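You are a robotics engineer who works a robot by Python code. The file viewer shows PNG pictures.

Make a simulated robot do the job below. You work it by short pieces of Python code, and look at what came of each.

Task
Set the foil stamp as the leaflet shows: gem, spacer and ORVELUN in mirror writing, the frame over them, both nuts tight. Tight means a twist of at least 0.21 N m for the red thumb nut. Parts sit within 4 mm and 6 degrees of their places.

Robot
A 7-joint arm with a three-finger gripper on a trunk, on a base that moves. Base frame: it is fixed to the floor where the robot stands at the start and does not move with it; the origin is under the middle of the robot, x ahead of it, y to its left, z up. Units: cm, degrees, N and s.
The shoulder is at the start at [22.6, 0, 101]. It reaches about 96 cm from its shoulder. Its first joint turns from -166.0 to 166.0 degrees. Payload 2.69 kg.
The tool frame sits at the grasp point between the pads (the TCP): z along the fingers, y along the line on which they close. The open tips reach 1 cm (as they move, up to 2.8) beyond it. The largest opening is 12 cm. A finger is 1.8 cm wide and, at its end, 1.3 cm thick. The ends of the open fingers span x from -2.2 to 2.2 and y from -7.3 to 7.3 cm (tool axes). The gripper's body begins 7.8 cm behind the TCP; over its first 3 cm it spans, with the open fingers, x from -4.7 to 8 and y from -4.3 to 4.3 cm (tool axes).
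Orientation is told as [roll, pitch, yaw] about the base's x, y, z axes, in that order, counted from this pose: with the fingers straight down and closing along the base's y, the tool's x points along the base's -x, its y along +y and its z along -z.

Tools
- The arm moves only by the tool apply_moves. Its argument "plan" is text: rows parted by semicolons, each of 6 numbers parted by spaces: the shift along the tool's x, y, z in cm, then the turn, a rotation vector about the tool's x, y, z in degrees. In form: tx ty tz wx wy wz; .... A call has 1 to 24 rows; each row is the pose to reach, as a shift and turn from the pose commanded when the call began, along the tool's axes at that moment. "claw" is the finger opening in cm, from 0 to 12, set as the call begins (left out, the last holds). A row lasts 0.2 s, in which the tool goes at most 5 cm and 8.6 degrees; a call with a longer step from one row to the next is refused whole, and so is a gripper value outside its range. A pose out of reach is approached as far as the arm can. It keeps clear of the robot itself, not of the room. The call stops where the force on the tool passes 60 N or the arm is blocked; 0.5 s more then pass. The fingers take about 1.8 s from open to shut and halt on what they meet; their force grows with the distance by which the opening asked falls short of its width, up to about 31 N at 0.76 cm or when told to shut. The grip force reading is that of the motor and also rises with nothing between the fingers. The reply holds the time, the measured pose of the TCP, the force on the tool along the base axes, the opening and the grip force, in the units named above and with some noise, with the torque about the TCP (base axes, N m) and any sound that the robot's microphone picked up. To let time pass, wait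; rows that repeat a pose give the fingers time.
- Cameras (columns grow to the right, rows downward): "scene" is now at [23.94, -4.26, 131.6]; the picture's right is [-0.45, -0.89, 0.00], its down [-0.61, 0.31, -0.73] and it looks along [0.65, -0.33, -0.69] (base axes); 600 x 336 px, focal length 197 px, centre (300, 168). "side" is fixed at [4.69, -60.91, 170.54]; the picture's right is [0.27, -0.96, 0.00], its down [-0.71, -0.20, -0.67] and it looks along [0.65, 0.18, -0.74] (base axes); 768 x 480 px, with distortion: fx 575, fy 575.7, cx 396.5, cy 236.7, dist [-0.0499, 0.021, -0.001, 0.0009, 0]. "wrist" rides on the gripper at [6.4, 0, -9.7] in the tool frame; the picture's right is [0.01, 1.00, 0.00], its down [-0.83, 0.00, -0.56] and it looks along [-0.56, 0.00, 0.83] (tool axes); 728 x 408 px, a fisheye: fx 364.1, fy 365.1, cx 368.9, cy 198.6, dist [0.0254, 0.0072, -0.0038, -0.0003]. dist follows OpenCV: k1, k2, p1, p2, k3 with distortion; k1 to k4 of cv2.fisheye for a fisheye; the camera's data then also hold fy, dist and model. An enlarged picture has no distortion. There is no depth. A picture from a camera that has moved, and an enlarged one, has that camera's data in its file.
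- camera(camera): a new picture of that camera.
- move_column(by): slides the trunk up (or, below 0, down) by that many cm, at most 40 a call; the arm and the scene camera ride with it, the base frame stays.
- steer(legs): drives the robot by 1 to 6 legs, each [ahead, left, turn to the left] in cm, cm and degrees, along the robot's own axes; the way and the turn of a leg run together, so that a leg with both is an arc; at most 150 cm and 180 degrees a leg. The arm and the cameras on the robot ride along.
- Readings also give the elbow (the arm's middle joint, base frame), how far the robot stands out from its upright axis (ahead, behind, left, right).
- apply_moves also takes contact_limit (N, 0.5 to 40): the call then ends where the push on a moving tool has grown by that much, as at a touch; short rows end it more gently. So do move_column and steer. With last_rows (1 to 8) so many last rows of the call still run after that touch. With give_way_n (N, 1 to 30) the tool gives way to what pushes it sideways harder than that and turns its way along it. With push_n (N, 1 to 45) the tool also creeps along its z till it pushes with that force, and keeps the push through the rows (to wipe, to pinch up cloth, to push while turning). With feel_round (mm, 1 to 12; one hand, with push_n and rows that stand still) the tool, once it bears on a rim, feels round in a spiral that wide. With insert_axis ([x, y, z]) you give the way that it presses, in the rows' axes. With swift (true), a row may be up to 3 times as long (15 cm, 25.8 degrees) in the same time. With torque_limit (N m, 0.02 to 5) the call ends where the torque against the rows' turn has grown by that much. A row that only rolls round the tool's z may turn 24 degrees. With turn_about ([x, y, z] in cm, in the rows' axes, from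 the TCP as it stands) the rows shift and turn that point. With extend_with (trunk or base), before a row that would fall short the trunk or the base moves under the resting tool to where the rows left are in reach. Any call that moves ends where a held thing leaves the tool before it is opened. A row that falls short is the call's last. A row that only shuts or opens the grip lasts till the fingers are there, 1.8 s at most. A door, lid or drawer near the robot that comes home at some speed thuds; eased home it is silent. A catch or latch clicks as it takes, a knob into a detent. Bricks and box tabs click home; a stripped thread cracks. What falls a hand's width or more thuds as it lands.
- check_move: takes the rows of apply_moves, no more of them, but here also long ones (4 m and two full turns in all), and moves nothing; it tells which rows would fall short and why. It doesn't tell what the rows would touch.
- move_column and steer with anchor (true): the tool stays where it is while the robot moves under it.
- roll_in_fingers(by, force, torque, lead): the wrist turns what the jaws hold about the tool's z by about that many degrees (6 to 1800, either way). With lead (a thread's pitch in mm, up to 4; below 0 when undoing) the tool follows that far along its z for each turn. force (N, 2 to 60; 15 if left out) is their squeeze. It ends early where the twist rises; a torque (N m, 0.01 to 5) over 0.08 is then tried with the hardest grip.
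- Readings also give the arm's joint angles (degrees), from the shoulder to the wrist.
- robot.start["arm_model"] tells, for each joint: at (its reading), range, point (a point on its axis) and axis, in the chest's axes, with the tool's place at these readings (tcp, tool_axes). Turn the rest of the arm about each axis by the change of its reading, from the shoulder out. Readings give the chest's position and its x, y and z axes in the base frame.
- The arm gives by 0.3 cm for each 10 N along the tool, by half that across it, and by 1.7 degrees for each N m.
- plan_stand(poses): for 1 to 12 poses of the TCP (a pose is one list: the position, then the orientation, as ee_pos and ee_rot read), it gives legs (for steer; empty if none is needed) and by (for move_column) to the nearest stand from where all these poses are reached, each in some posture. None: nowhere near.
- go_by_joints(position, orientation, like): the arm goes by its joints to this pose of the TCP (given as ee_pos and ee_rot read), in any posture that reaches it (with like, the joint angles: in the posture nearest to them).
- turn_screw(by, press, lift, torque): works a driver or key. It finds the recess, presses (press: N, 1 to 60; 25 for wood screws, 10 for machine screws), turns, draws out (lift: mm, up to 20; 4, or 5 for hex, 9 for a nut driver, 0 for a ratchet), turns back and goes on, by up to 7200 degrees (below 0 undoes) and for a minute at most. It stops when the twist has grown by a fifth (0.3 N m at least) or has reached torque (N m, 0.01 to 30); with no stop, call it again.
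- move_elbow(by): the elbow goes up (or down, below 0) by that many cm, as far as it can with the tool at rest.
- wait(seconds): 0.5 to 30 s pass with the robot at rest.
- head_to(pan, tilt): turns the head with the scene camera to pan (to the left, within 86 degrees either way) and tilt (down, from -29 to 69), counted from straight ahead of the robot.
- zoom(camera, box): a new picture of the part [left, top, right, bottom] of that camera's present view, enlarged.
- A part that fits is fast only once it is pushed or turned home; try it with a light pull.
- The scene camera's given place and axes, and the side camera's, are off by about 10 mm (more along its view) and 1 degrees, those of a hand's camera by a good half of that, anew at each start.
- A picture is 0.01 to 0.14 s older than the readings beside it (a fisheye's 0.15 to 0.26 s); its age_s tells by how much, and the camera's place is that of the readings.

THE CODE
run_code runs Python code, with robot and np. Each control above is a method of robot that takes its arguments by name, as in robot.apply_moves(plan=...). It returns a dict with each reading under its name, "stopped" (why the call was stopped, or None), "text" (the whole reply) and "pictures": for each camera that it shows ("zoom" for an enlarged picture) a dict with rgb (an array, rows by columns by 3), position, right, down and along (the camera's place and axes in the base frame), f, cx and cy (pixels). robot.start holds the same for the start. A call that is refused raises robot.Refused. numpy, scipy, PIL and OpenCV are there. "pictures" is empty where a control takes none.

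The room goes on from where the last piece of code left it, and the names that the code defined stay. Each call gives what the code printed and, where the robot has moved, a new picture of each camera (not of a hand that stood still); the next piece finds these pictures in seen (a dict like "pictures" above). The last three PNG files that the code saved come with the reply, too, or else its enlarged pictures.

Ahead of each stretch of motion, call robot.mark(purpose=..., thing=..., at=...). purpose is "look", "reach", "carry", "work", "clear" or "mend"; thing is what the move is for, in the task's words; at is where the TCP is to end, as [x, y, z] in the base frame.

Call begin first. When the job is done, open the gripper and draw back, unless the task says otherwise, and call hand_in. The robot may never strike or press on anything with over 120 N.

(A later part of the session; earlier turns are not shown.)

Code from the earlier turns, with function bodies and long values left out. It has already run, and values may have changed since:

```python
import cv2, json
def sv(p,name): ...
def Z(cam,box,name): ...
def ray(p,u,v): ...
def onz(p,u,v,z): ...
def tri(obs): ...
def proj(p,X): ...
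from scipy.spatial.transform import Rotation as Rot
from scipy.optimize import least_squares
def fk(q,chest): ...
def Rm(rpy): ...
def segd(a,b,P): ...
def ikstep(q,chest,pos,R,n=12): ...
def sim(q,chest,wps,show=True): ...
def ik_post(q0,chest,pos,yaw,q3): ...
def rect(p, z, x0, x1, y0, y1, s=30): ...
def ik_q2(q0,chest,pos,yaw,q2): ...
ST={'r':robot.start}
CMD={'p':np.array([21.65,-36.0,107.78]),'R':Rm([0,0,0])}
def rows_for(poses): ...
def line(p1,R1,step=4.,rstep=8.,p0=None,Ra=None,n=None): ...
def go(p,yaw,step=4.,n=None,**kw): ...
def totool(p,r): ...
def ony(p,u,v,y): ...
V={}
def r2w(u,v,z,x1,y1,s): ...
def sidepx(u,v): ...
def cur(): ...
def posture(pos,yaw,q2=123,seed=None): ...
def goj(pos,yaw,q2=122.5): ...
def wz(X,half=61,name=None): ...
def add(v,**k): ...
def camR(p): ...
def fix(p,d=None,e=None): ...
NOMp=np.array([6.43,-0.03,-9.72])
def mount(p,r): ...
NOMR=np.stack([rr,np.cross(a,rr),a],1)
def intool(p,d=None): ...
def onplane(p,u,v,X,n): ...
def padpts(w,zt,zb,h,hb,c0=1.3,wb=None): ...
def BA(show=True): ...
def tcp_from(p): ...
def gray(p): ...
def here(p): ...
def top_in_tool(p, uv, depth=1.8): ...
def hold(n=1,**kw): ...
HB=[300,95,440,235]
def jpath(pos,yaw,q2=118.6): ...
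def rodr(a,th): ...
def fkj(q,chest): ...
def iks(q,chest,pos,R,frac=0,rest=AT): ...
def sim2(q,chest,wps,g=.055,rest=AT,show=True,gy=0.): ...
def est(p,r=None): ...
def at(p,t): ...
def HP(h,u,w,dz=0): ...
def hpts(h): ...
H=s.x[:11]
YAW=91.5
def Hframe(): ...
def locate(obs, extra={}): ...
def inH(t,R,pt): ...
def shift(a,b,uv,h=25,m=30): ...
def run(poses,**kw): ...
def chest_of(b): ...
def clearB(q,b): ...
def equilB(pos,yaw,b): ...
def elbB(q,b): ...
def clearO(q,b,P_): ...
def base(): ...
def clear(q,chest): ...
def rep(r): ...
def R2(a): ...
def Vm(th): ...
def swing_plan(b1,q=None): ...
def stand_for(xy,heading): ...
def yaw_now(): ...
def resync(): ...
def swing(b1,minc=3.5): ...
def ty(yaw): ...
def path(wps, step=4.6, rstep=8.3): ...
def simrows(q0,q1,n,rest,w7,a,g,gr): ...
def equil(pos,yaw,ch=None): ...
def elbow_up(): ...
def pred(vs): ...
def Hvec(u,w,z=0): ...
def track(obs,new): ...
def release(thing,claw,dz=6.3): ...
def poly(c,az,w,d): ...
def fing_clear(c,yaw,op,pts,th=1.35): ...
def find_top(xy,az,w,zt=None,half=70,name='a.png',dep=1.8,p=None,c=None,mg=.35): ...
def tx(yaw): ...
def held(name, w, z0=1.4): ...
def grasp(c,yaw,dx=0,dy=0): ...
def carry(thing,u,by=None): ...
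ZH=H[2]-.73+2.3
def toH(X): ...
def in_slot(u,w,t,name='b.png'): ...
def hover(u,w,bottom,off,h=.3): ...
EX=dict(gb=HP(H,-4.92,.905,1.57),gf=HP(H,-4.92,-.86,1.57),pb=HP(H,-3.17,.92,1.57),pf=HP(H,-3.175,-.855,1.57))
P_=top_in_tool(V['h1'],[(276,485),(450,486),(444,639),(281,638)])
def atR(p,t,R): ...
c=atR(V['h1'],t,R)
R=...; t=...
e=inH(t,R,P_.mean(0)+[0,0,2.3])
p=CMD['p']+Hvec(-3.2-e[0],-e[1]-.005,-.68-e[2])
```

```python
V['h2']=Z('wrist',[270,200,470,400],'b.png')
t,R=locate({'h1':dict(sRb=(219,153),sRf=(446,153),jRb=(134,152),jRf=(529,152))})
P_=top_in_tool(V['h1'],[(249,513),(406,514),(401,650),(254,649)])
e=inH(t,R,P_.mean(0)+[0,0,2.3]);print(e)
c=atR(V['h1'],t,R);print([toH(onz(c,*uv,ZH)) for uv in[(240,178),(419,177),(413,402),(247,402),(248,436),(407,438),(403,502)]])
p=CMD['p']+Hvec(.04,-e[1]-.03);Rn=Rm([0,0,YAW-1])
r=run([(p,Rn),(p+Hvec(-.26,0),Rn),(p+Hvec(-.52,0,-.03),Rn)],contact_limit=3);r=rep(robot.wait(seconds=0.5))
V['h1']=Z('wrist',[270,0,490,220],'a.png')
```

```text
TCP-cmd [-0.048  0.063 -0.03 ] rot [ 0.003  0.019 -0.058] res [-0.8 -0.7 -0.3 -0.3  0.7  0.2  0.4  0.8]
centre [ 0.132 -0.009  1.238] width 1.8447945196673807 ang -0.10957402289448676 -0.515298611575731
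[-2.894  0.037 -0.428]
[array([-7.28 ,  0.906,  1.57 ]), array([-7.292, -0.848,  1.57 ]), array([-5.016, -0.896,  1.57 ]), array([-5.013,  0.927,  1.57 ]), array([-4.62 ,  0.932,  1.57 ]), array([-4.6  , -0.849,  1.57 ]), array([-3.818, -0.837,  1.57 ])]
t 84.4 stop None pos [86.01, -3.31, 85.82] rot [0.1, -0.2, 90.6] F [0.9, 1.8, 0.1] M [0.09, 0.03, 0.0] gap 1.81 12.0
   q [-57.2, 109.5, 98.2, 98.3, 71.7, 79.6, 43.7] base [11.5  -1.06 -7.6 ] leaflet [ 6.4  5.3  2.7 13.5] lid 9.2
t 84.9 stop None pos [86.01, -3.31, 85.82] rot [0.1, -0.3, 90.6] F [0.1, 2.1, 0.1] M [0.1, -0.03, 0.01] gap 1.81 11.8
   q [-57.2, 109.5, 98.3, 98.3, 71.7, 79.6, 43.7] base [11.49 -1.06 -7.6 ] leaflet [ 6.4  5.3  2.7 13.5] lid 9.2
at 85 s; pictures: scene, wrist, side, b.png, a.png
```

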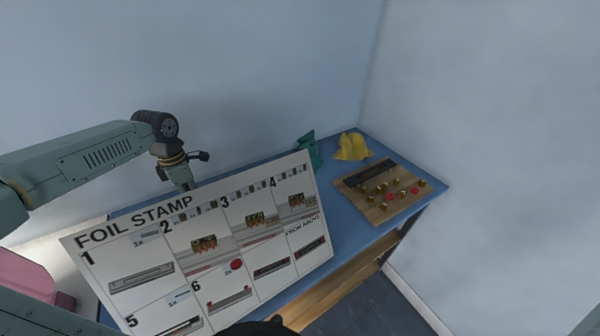

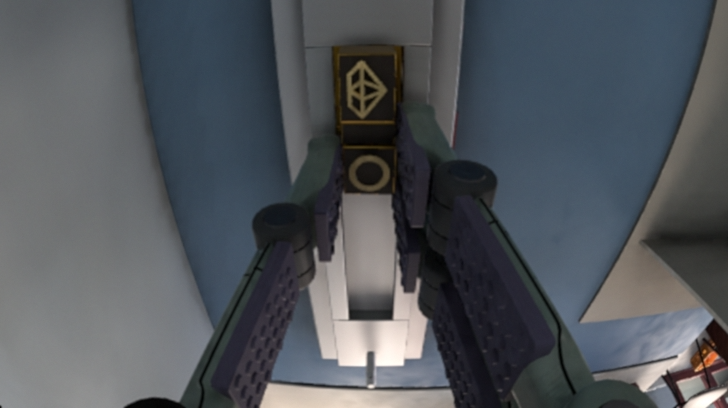

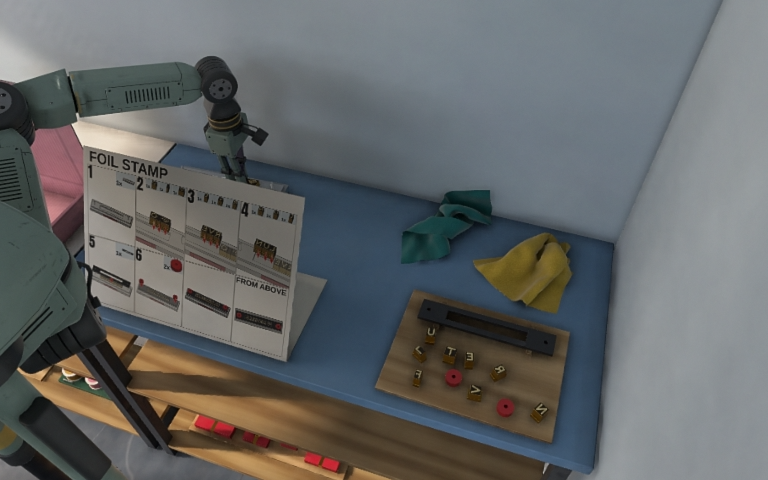

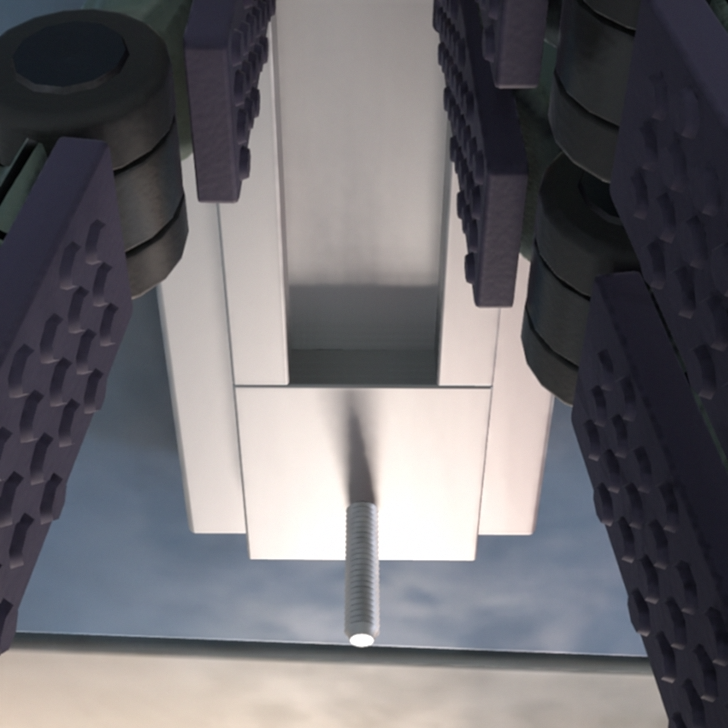

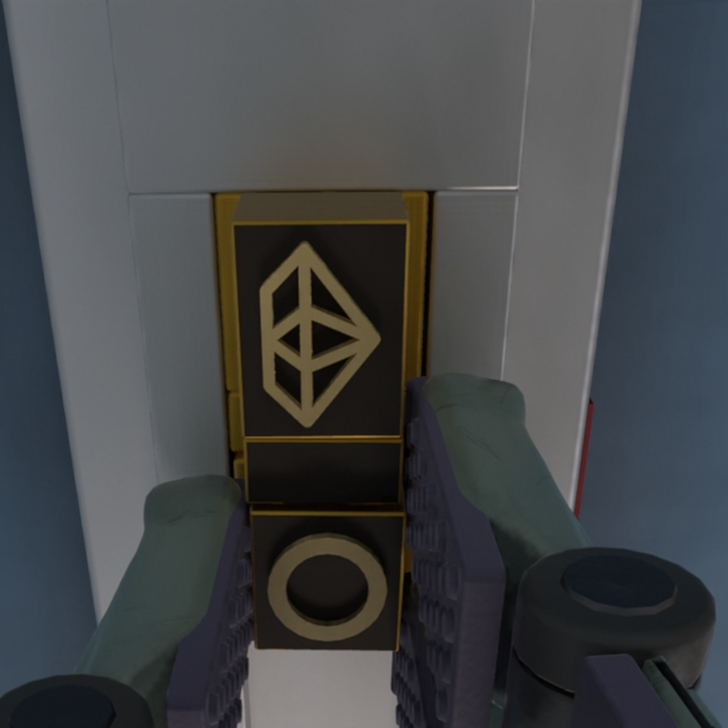

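```python
r=run([(CMD['p']+Hvec(.04,0,-.18),CMD['R'])],contact_limit=3)
r=release('letter O',2.8,dz=6)
z=Z('wrist',[280,0,460,180],'c.png')
def fetch(thing,xy,az,w,op=2.8,land=None):
    yaw=az+90;robot.mark(purpose='reach',thing=thing,at=[float(xy[0]),float(xy[1]),84.65])
    land=[57.2,-62.5] if land is None else land
    b1=stand_for(land,-45);print(b1,clearB(equilB([*xy,84.6],yaw,b1),b1));swing(b1)
    y0=yaw_now();p=CMD['p'][:2];m=p+(np.array(xy)-p)*.85
    run(path([[*m,88,y0+(yaw-y0)*.9],[*xy,86.4,yaw]]),claw=op);rep(robot.wait(seconds=0.5))
    o=find_top(xy,az,w);Z('wrist',[220,0,520,300],'b.png');return o
PR=fetch('letter R',[55.9,-65.55],-47,1.5,land=[56.3,-64.5])
```

```text
t 85.6 stop None pos [85.95, -3.28, 85.72] rot [0.1, -0.2, 90.5] F [1.2, 0.9, 0.2] M [0.09, 0.0, 0.02] gap 1.81 11.8
   q [-57.3, 109.4, 98.3, 98.4, 71.8, 79.4, 43.8] base [11.5  -1.07 -7.7 ] leaflet [ 6.4  5.2  2.6 13.5] lid 9.2
t 87.1 stop None pos [86.02, -3.2, 91.44] rot [0.1, -0.1, 90.6] F [0.2, -0.2, -0.3] M [0.03, 0.02, -0.02] gap 2.75 0.1
   q [-58.0, 110.3, 91.2, 96.0, 69.9, 86.8, 44.5] base [11.5  -1.07 -7.7 ] leaflet [ 7.2  6.   4.7 13.6] lid 10.7
t 88.0 stop None pos [86.0, -3.25, 91.48] rot [0.1, -0.2, 90.5] F [0.6, -1.2, 0.7] M [0.01, -0.04, 0.03] gap 2.75 0.1
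   q [-56.1, 123.1, 103.6, 96.1, 57.4, 75.3, 50.3] base [11.49 -1.07 -7.7 ] leaflet [11.2 10.5  8.8 13.5] lid 15.6
[ -1.599 -17.515 -45.   ] [ 6.315  4.815  8.757 27.656]
leg [ -4.509 -20.913] -37.3 clr [10.976  9.726  6.38   6.112] tcp [[86.0, -3.4], [83.4, -16.9], [79.0, -30.1], [73.0, -42.5], [65.3, -54.0], [56.3, -64.5]]
steer None
t 91.1 stop None pos [56.51, -64.1, 91.48] rot [0.0, 0.0, 53.4] F [1.3, 0.8, -0.8] M [-0.01, -0.03, -0.04] gap 2.75 0.0
   q [-56.2, 123.0, 103.5, 96.1, 57.5, 75.4, 50.2] base [ -1.6  -17.46 -44.9 ] leaflet [18.  16.5 16.7 26.4] lid 56.5
t 92.5 stop None pos [56.07, -65.42, 86.34] rot [0.2, -0.1, 43.3] F [0.1, -0.4, -0.7] M [-0.03, -0.03, 0.01] gap 2.75 0.0
   q [-55.3, 109.9, 98.3, 97.0, 71.0, 80.0, 53.3] base [ -1.6  -17.46 -44.9 ] leaflet [11.2  9.7 11.8 27.7] lid 53.2
t 93.0 stop None pos [56.07, -65.42, 86.34] rot [0.2, -0.1, 43.3] F [-0.3, 0.2, -0.4] M [0.01, 0.0, -0.02] gap 2.75 0.0
   q [-55.3, 109.9, 98.3, 97.0, 70.9, 80.0, 53.3] base [ -1.6  -17.46 -44.9 ] leaflet [11.2  9.7 11.8 27.7] lid 53.2
top [ 55.824 -65.603] az -47.0 w 1.42 d 1.71
at 93 s; pictures: scene, wrist, side, c.png, a.png, b.png
```

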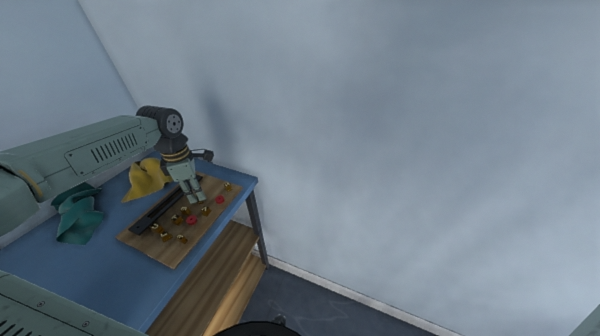

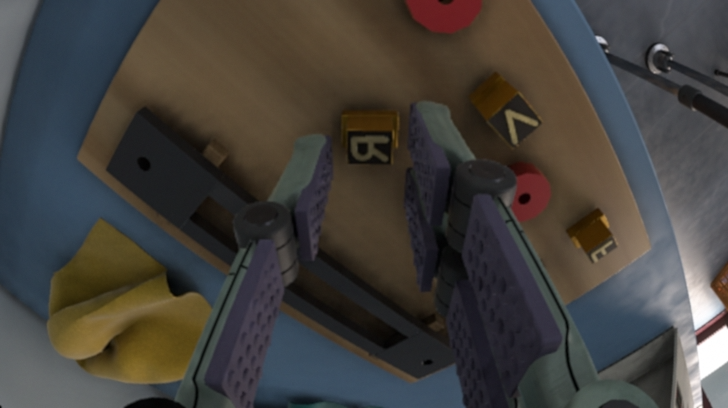

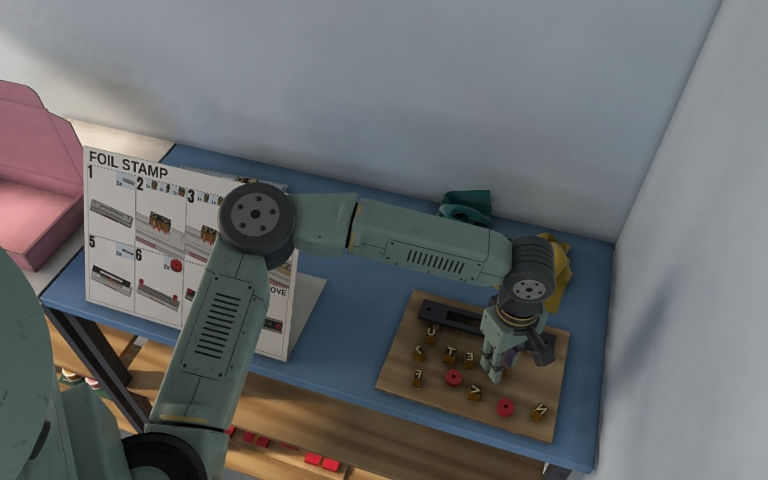

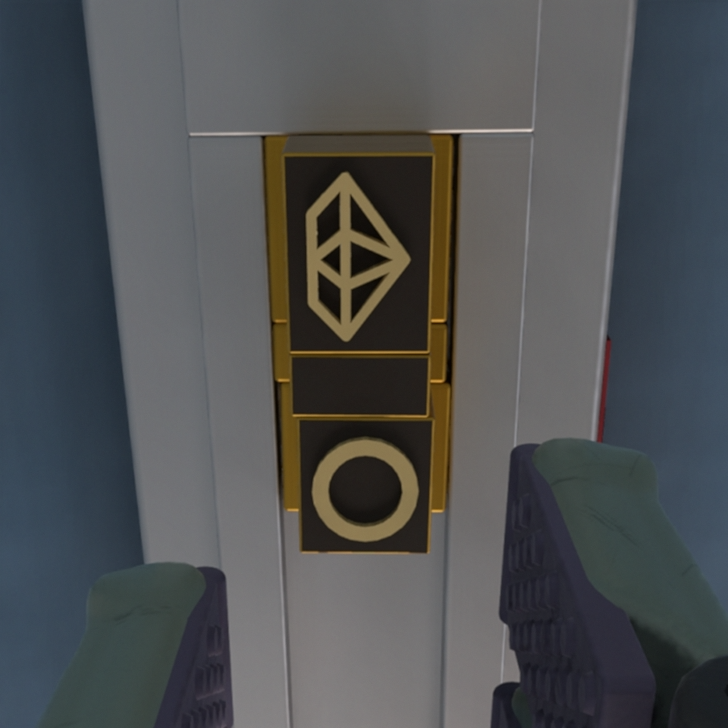

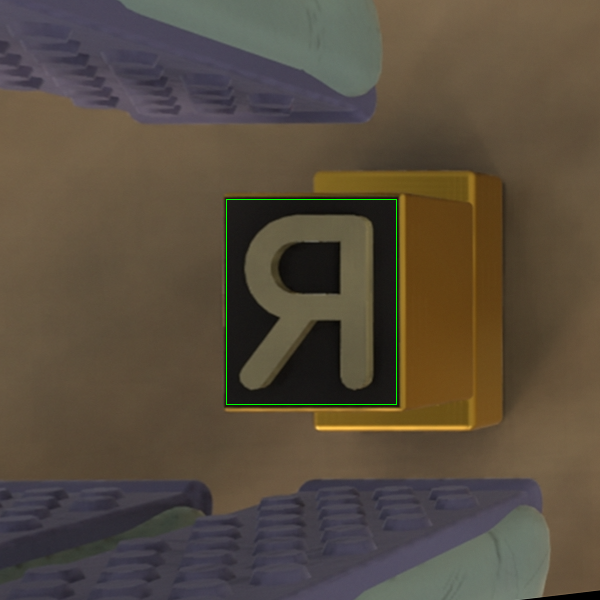

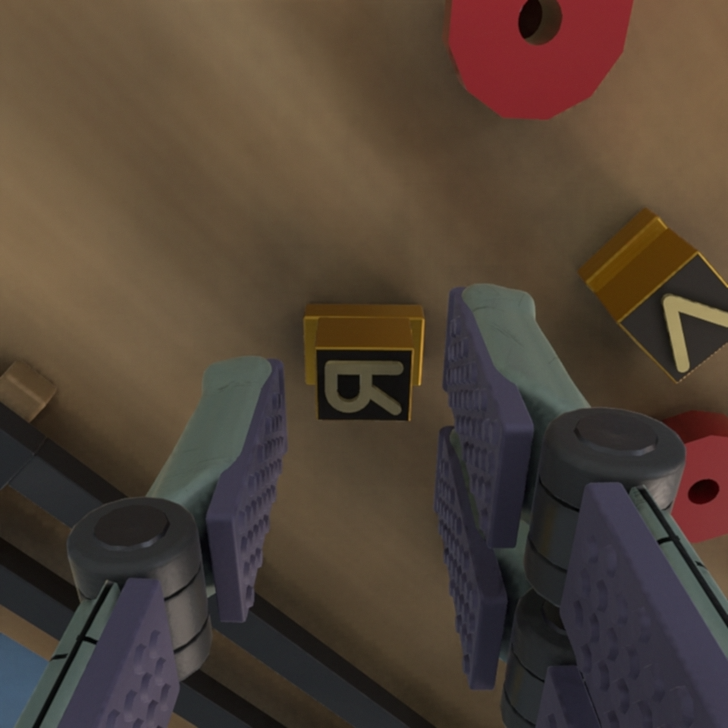

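```python
r=grasp(PR[0],43,-.09,0)
V['held']=Z('wrist',HB,'c.png')
r=carry('letter R',-0.5)
```

```text
t 94.1 stop None pos [55.99, -65.43, 84.63] rot [0.2, -0.1, 42.8] F [-0.7, 0.6, -0.1] M [-0.01, -0.01, 0.02] gap 2.75 0.0
   q [-55.1, 108.6, 99.7, 97.6, 72.5, 78.7, 53.3] base [ -1.6  -17.46 -44.9 ] leaflet [10.5  9.  11.3 27.6] lid 52.9
t 95.2 stop None pos [55.98, -65.41, 84.64] rot [0.2, -0.1, 42.8] F [-0.6, 0.8, -0.5] M [-0.03, 0.02, -0.04] gap 1.8 11.9
   q [-55.1, 108.6, 99.7, 97.6, 72.5, 78.6, 53.3] base [ -1.6  -17.46 -44.9 ] leaflet [10.5  9.  11.3 27.7] lid 52.9
t 95.7 stop None pos [55.98, -65.41, 84.64] rot [0.2, -0.1, 42.8] F [0.7, 0.0, -1.2] M [-0.01, -0.04, -0.02] gap 1.8 12.1
   q [-55.1, 108.6, 99.7, 97.6, 72.5, 78.6, 53.2] base [ -1.6  -17.46 -44.9 ] leaflet [10.5  9.  11.3 27.7] lid 52.9
carry point [ 56.877 -62.87 ]
t 97.0 stop None pos [56.9, -62.77, 91.58] rot [-0.1, 0.0, 53.8] F [0.0, -1.1, 0.0] M [0.02, -0.02, 0.02] gap 1.8 12.3
   q [-60.2, 108.2, 88.6, 97.2, 71.9, 88.9, 44.4] base [ -1.6  -17.46 -44.9 ] leaflet [11.2  9.7 10.5 25. ] lid 50.6
t 98.0 stop None pos [56.87, -62.89, 91.64] rot [-0.2, 0.0, 53.6] F [-0.5, -0.7, -0.4] M [-0.01, -0.03, 0.02] gap 1.8 11.9
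   q [-58.4, 123.3, 102.9, 97.2, 57.5, 75.2, 51.0] base [ -1.6  -17.46 -44.9 ] leaflet [18.3 16.8 16.2 25.1] lid 55.7
leg [ 4.526 21.19 ] 37.9 clr [11.623 10.306  6.327  5.428] tcp [[56.9, -62.9], [65.8, -52.2], [73.3, -40.4], [79.1, -27.7], [83.2, -14.4], [85.5, -0.6]]
steer None
t 100.9 stop None pos [85.59, 0.06, 91.61] rot [0.0, 0.1, 92.0] F [-0.5, -0.1, -0.4] M [0.01, 0.01, 0.0] gap 1.8 12.1
   q [-58.5, 123.1, 102.7, 97.0, 57.4, 75.5, 51.1] base [12.  -0.7 -6.7] leaflet [11.9 11.5  8.7 13.4] lid 13.9
c1 {'sLb': (306, 522), 'sLf': (389, 523), 'jLb': (276, 521), 'jLf': (420, 523), 'eLb': (283, 645), 'eLf': (411, 647), 'tL': (346, 664), 'fLb': (308, 508), 'fLf': (389, 509)}
at 101 s; pictures: scene, wrist, side, c.png, a.png
```

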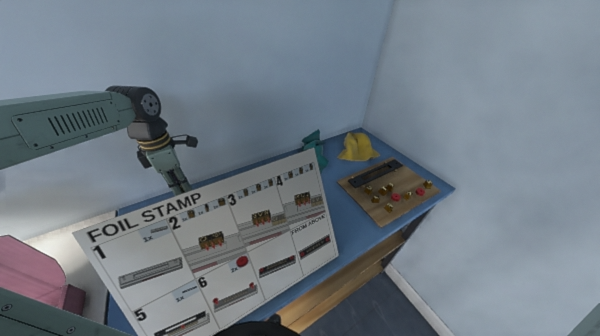

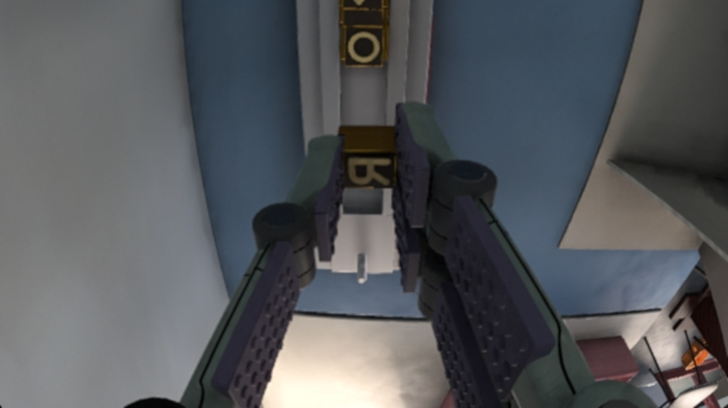

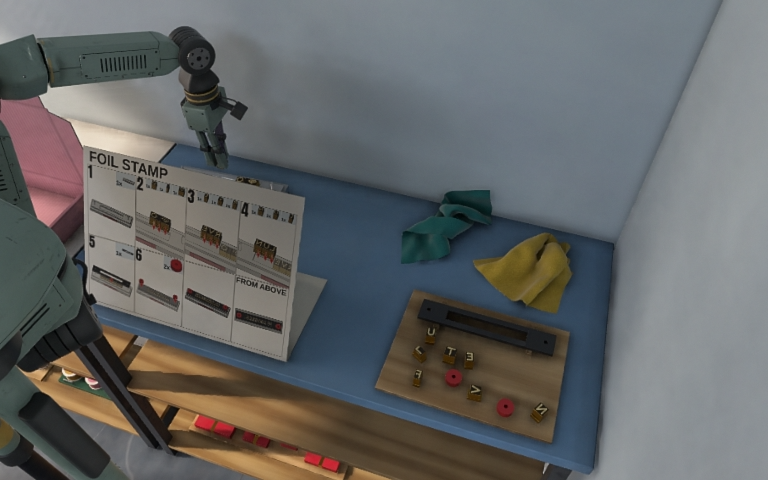

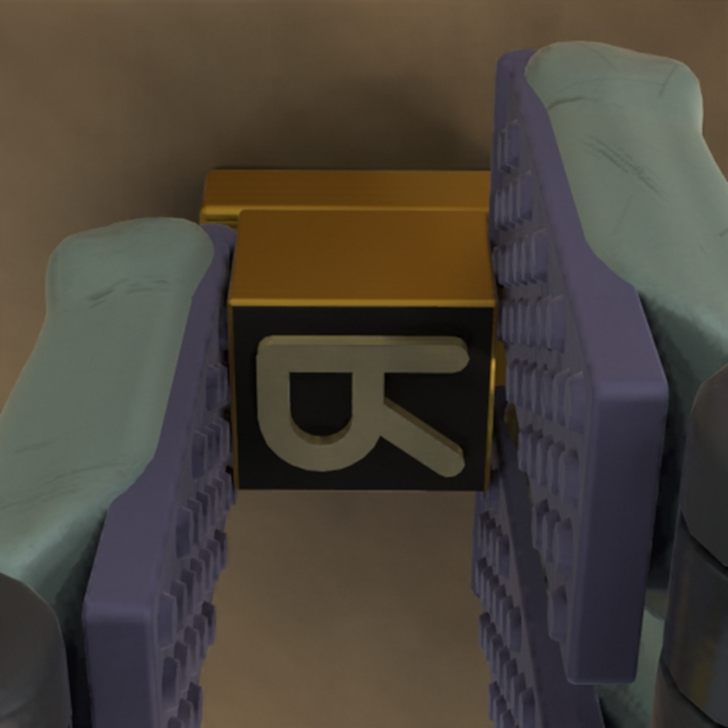

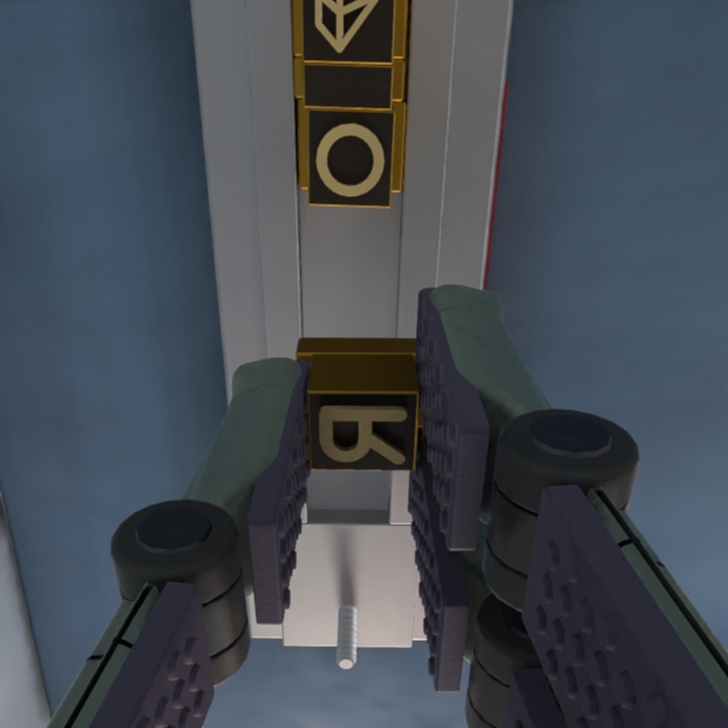

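```python
P_=top_in_tool(V['held'],[(228,302),(497,303),(489,491),(235,490)]);PC=P_.mean(0)
t,R=locate({'c1':dict(sLb=(307,523),sLf=(390,524),eLb=(284,645),eLf=(411,647),tL=(346,664))})
c=atR(V['c1'],t,R);nb=[toH(onz(c,*uv,ZH)) for uv in[(309,205),(390,207)]];print(nb);uL=(nb[0][0]+nb[1][0])/2
hover(uL+.5+.75+PC[0],-.24,3.68,t-CMD['p'])
```

```text
centre [ 0.168 -0.01   1.283] width 1.478604462402946 ang -0.29075302688173216 -0.379735149532884
TCP-cmd [ 0.017 -0.072  0.052] rot [ 0.019 -0.016 -0.003] res [ 0.3 -0.4 -0.3 -0.2 -0.2  0.4 -0.1  0.1  0.4  0.1]
[array([-2.341,  0.901,  1.57 ]), array([-2.329, -0.855,  1.57 ])]
t 102.4 stop None pos [85.55, -1.03, 86.74] rot [0.0, 0.1, 91.5] F [0.1, 0.8, -0.1] M [0.01, 0.0, -0.01] gap 1.8 11.7
   q [-57.9, 112.8, 99.7, 99.2, 68.5, 77.5, 45.2] base [12.  -0.7 -6.7] leaflet [ 8.   7.2  4.1 13.4] lid 9.4
t 102.9 stop None pos [85.55, -1.07, 86.67] rot [0.0, 0.1, 91.5] F [-0.1, 0.5, 0.1] M [0.05, -0.01, -0.03] gap 1.8 11.8
   q [-58.1, 112.7, 99.7, 99.2, 68.5, 77.5, 45.3] base [12.  -0.7 -6.7] leaflet [ 8.1  7.3  4.1 13.4] lid 9.3
h1 {}
h2 {'sLb': (266, 381), 'sLf': (422, 382), 'jLb': (209, 381), 'jLf': (480, 382), 'eLb': (227, 580), 'eLf': (463, 581), 'tL': (343, 650), 'fLb': (269, 348), 'fLf': (421, 349)}
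at 103 s; pictures: scene, wrist, side, a.png, b.png
```

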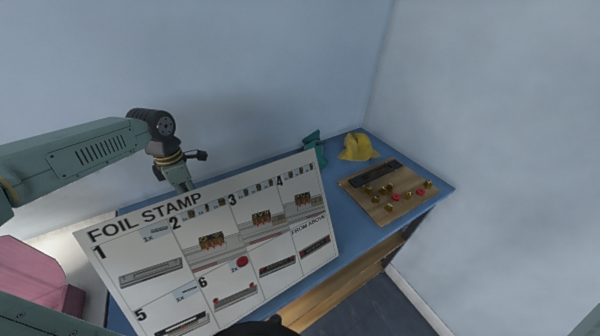

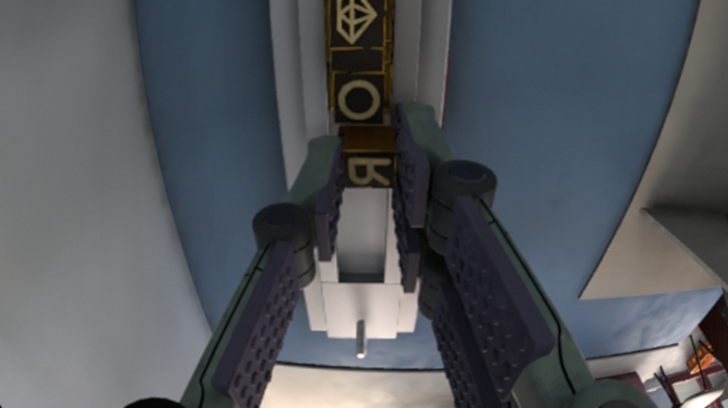

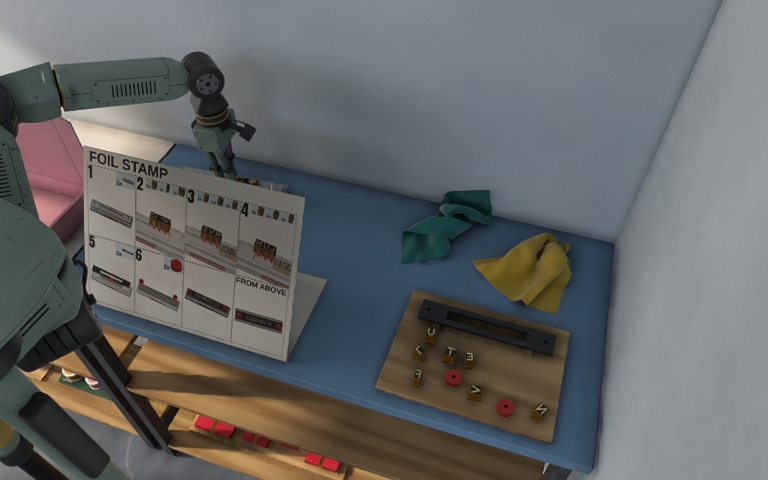

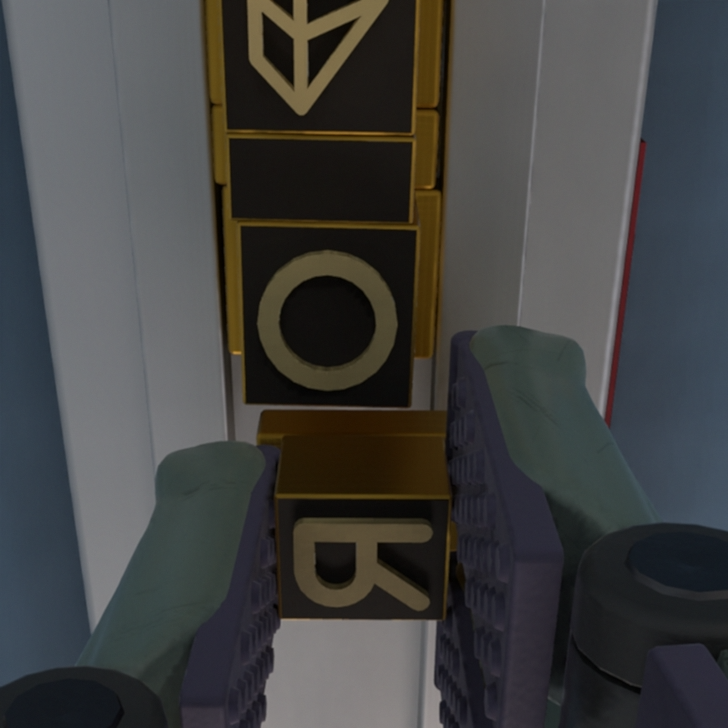

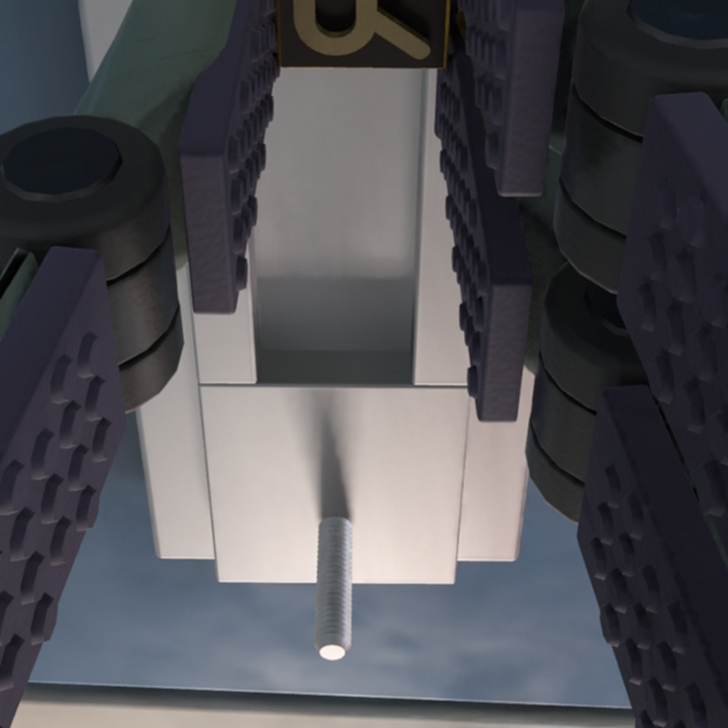

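```python
o2=dict(sLb=(256,383),sLf=(413,385),jLb=(199,383),jLf=(469,386),eLb=(217,582),eLf=(455,584),tL=(332,652))
EX=dict(nb=HP(H,*nb[0]),nf=HP(H,*nb[1]))
t,R=locate({'h1':dict(nb=(244,404),nf=(412,408)),'h2':o2},EX)
REF=[]
def keep_ref(obs,t,R,extra={}):
    REF.clear();P=dict(hpts(H),**extra)
    for v,o in obs.items():
        c=atR(V[v],t,R)
        for k,uv in o.items():REF.append((v,k,c,onz(c,*uv,P[k][2])))
keep_ref({'h1':dict(nb=(244,404),nf=(412,408),mb=(239,224),mf=(419,228)),'h2':o2},t,R,dict(EX,mb=EX['nb'],mf=EX['nb']))
def auto_locate(t0=None,h=16,m=26):
    t0=CMD['p']+ST.get('off',0) if t0 is None else t0
    obs={};ex={}
    for v,k,c0,X in REF:
        c=at(V[v],t0);u0,v0=proj(c,X)[0]
        if min(u0,v0,728-u0,728-v0)<h+m+1:continue
        Q=[X+d for d in np.array([[.3,.3,0],[.3,-.3,0],[-.3,-.3,0],[-.3,.3,0]])]
        Hm=cv2.getPerspectiveTransform(proj(c0,Q).astype(np.float32),(proj(c,Q)-[u0-h,v0-h]).astype(np.float32))
        hp=lambda g:g-cv2.GaussianBlur(g,(0,0),6)
        T=cv2.warpPerspective(hp(gray(c0)),Hm,(2*h+1,2*h+1));iu,iv=int(round(u0)),int(round(v0))
        s=cv2.matchTemplate(hp(gray(c))[iv-h-m:iv+h+m+1,iu-h-m:iu+h+m+1],T,cv2.TM_CCOEFF_NORMED);_,mx,_,l=cv2.minMaxLoc(s)
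        if mx<.8 or min(l)<1 or max(l)>2*m-1:continue
        sp=lambda a,b,c_:.5*(a-c_)/(a-2*b+c_)
        obs.setdefault(v,{})[k]=(iu-m+l[0]+sp(*s[l[1],l[0]-1:l[0]+2]),iv-m+l[1]+sp(*s[l[1]-1:l[1]+2,l[0]]));ex[k]=X
    print({v:list(o) for v,o in obs.items()})
    t,R=locate(obs,ex);ST['off']=t-CMD['p'];return t,R
def shots():
    V['h1']=Z('wrist',[270,20,470,220],'a.png');V['h2']=Z('wrist',[270,170,470,370],'b.png')
PB=np.array([PC[0]-.04,-.008,3.68])
e=inH(t,R,PB);print(e);ST['off']=t-CMD['p']
r=run([(CMD['p']+Hvec(uL+.25+.75-e[0],-e[1]-.04,.2-e[2]),CMD['R'])]);r=rep(robot.wait(seconds=0.5));shots()
t,R=auto_locate();e=inH(t,R,PB);print(e)
```

```text
TCP-cmd [-0.116 -0.022 -0.059] rot [ 0.076 -0.018  0.272] res [ 0.9  0.5 -1.7 -0.8  0.6  0.6 -0.1 -0.1  0.2  0.1  1.3 -0.6  0.3 -0.2 -1.5 -0.2  0.2  0.8]
[-1.005 -0.365  0.189]
t 103.7 stop None pos [85.89, -1.27, 86.72] rot [0.0, 0.0, 91.5] F [0.1, -0.2, -1.3] M [0.03, -0.02, -0.01] gap 1.8 11.5
   q [-57.5, 111.6, 98.8, 98.6, 69.6, 78.7, 44.7] base [12.  -0.7 -6.7] leaflet [ 7.5  6.7  3.9 13.7] lid 9.0
t 104.2 stop None pos [85.89, -1.26, 86.72] rot [0.0, 0.1, 91.5] F [0.7, -0.2, -0.1] M [0.01, 0.0, -0.02] gap 1.8 11.9
   q [-57.5, 111.5, 98.8, 98.6, 69.5, 78.7, 44.7] base [12.  -0.7 -6.7] leaflet [ 7.5  6.6  3.9 13.7] lid 9.0
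{'h1': ['mb', 'mf'], 'h2': ['sLb', 'sLf', 'jLb', 'jLf', 'eLb', 'eLf', 'tL']}
TCP-cmd [-0.126 -0.112  0.115] rot [-0.417  0.649  0.254] res [-0.  -0.  -2.5  0.  -1.8 -1.9 -2.7 -3.4 -1.5 -1.5 14.1 13.1 -1.5 -0.5 -2.5 -2.8 -0.4 -3.4]
[-1.446 -0.095  0.376]
at 104 s; pictures: scene, wrist, side, a.png, b.png
```

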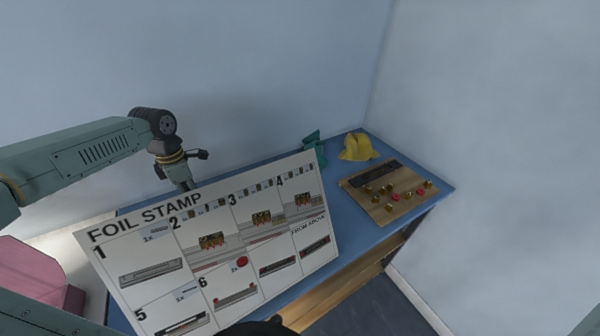

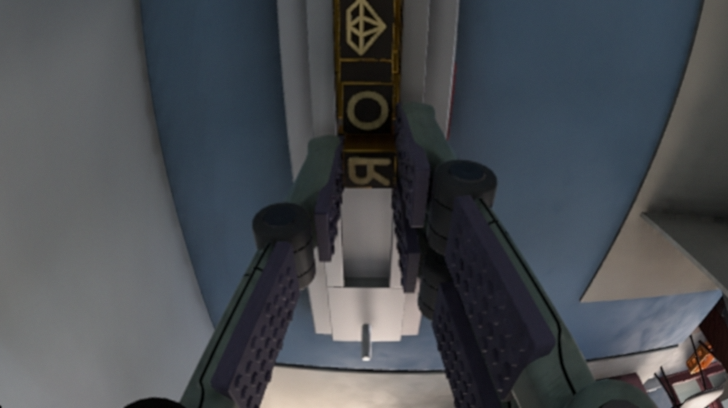

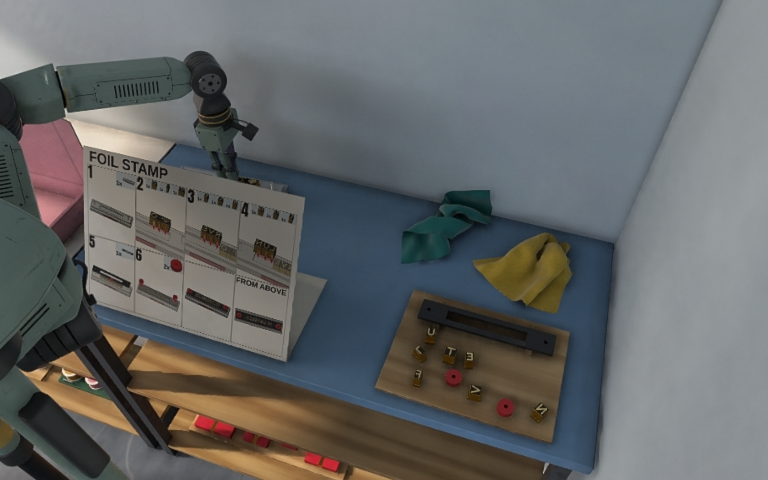

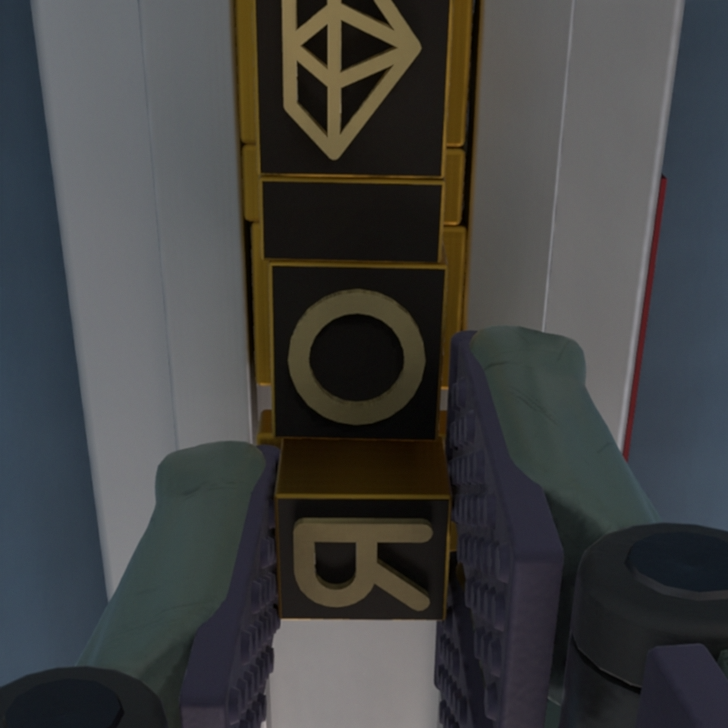

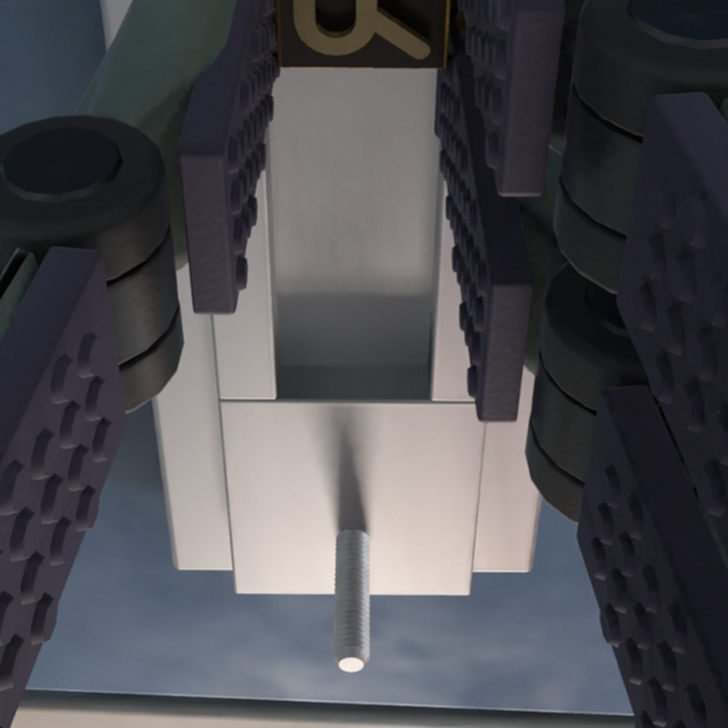

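```python
def locate(obs,extra={}):
    P_=dict(hpts(H),**extra);p0=V[list(obs)[0]];R_=camR(p0)@NOMR.T
    def cam(p,x):
        R=Rot.from_rotvec(np.radians(x[3:])).as_matrix()@R_;q=dict(p);q['position']=x[:3]+R@NOMp;q['right'],q['down'],q['along']=(R@NOMR).T;return fix(q)
    L=[(v,k,uv) for v,o in obs.items() for k,uv in o.items()]
    while True:
        def f(x): return np.r_[np.concatenate([proj(cam(V[v],x),P_[k])[0]-uv for v,k,uv in L]),(x[:3]-CMD['p'])/.2,x[3:]/.15]
        s=least_squares(f,np.r_[CMD['p'],0,0,0]);x=s.x;rs=np.linalg.norm(s.fun[:-6].reshape(-1,2),axis=1)
        if rs.max()<3.2 or len(L)<5:break
        print('drop',L.pop(int(rs.argmax()))[1],end=' ')
    print('TCP-cmd',x[:3]-CMD['p'],'rot',x[3:],'res',rs.round(1))
    return x[:3],Rot.from_rotvec(np.radians(x[3:])).as_matrix()@R_
REF[:]=[x for x in REF if x[1]!='jLf']
t,R=auto_locate();e=inH(t,R,PB);print(e)
def insert(e,uF,wt=-.005):
    p=CMD['p']+Hvec(0,wt-e[1]);R_=CMD['R'];zf=-.73-e[2]
    r=run([(p,R_),(p+Hvec(0,0,zf+.12),R_),(p+Hvec(uF-e[0],0,zf+.06),R_),(p+Hvec(uF-e[0],0,zf-.04),R_)],contact_limit=3.5)
    rep(robot.wait(seconds=0.5));shots();t,R=auto_locate();e=inH(t,R,PB);print('piece',e);return r,e
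if abs(e[1])<.15:r,e=insert(e,uL+.745-.03)
```

```text
{'h1': ['mb', 'mf'], 'h2': ['sLb', 'sLf', 'jLb', 'eLb', 'eLf', 'tL']}
TCP-cmd [-0.143 -0.077 -0.054] rot [-0.02   0.01   0.209] res [0.4 0.3 0.1 0.2 0.1 0.2 0.2 0.3]
[-1.386 -0.069  0.205]
t 105.8 stop stopped in row 4: the force on the tool changed by as much as was asked; the commanded pose now lies on the row's line, as far along as the tool got pos [85.99, -1.44, 85.89] rot [0.0, -0.2, 91.5] F [-1.1, 4.1, -0.1] M [0.12, 0.05, -0.03] gap 1.8 11.7
   q [-57.4, 107.8, 96.6, 98.4, 73.2, 81.4, 43.4] base [12.  -0.7 -6.7] leaflet [ 6.5  5.5  2.8 13.9] lid 7.6
t 106.3 stop None pos [86.0, -1.44, 85.9] rot [0.0, -0.3, 91.5] F [-2.6, 5.4, 0.1] M [0.14, 0.03, -0.03] gap 1.8 11.9
   q [-57.2, 107.8, 96.6, 98.3, 73.2, 81.5, 43.3] base [12.   -0.69 -6.7 ] leaflet [ 6.4  5.4  2.8 14. ] lid 7.7
{'h2': ['sLb', 'sLf', 'jLb', 'eLb', 'eLf']}
TCP-cmd [-0.098  0.032 -0.054] rot [-0.049 -0.005  0.065] res [0.1 0.2 0.3 0.2 0.4]
piece [-1.491  0.042 -0.67 ]
at 106 s; pictures: scene, wrist, side, a.png, b.png
```

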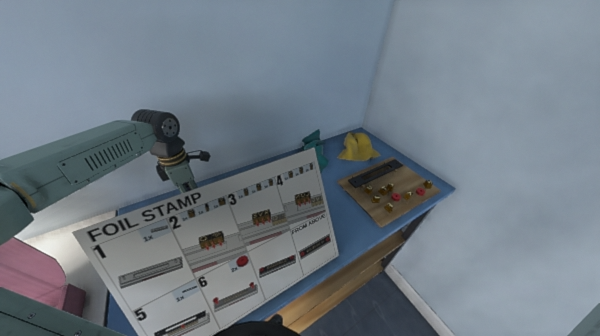

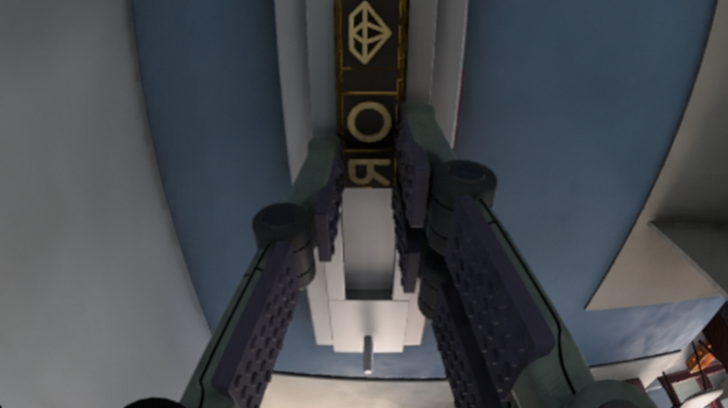

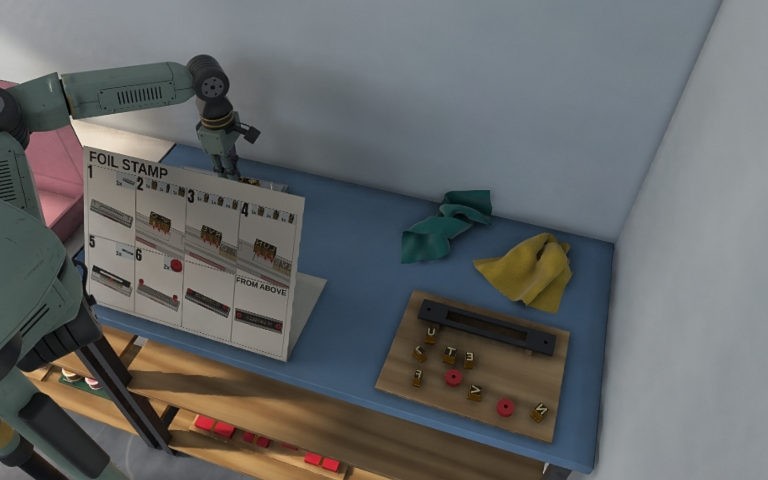

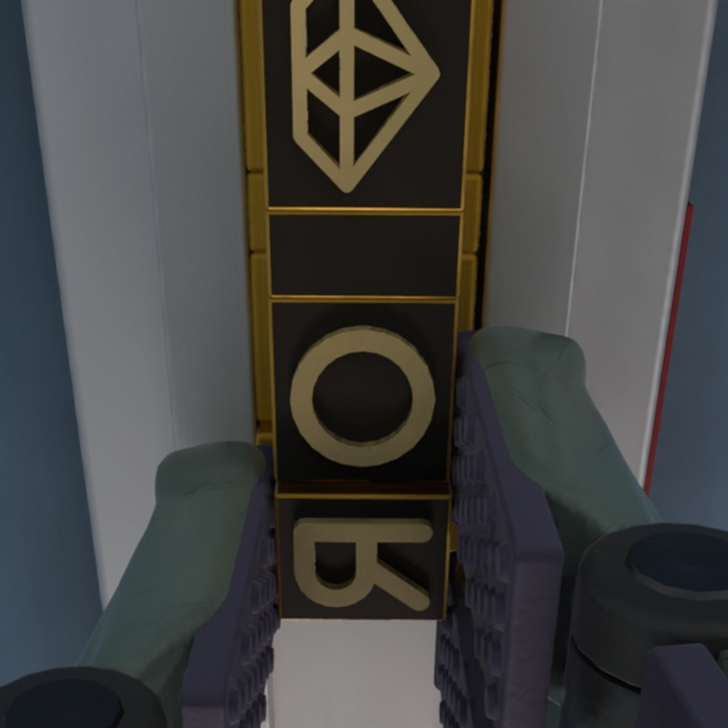

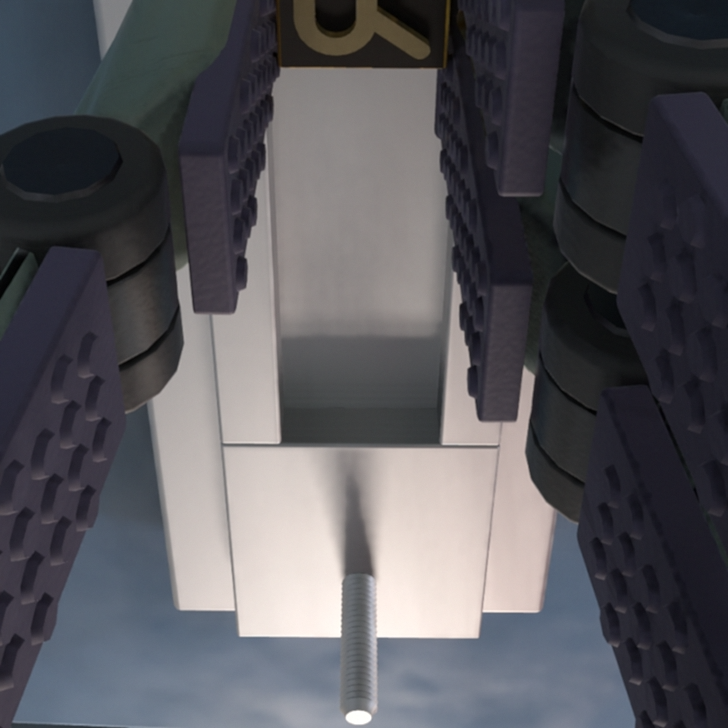

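```python
r=run([(CMD['p']+Hvec(.05,-.05,-.28),CMD['R'])],contact_limit=3.5);r=rep(robot.wait(seconds=0.5));shots();t,R=auto_locate();print(inH(t,R,PB))
```

```text
t 106.9 stop None pos [86.02, -1.52, 85.76] rot [-0.1, -0.2, 91.6] F [0.6, 4.9, -0.2] M [0.11, 0.0, 0.0] gap 1.8 11.9
   q [-57.4, 107.7, 96.7, 98.6, 73.4, 81.3, 43.1] base [12.01 -0.7  -6.7 ] leaflet [ 6.4  5.5  2.7 13.9] lid 7.6
t 107.4 stop None pos [86.02, -1.52, 85.76] rot [-0.1, -0.2, 91.6] F [0.9, 5.6, 0.7] M [0.13, 0.01, 0.0] gap 1.8 12.0
   q [-57.4, 107.7, 96.7, 98.6, 73.4, 81.2, 43.1] base [12.  -0.7 -6.7] leaflet [ 6.4  5.5  2.7 13.9] lid 7.6
{'h2': ['sLb', 'sLf', 'jLb', 'eLb', 'eLf']}
TCP-cmd [-0.061 -0.023  0.069] rot [-0.001 -0.032  0.094] res [0.1 0.2 0.3 0.3 0.4]
[-1.499  0.028 -0.827]
at 107 s; pictures: scene, wrist, side, a.png, b.png
```

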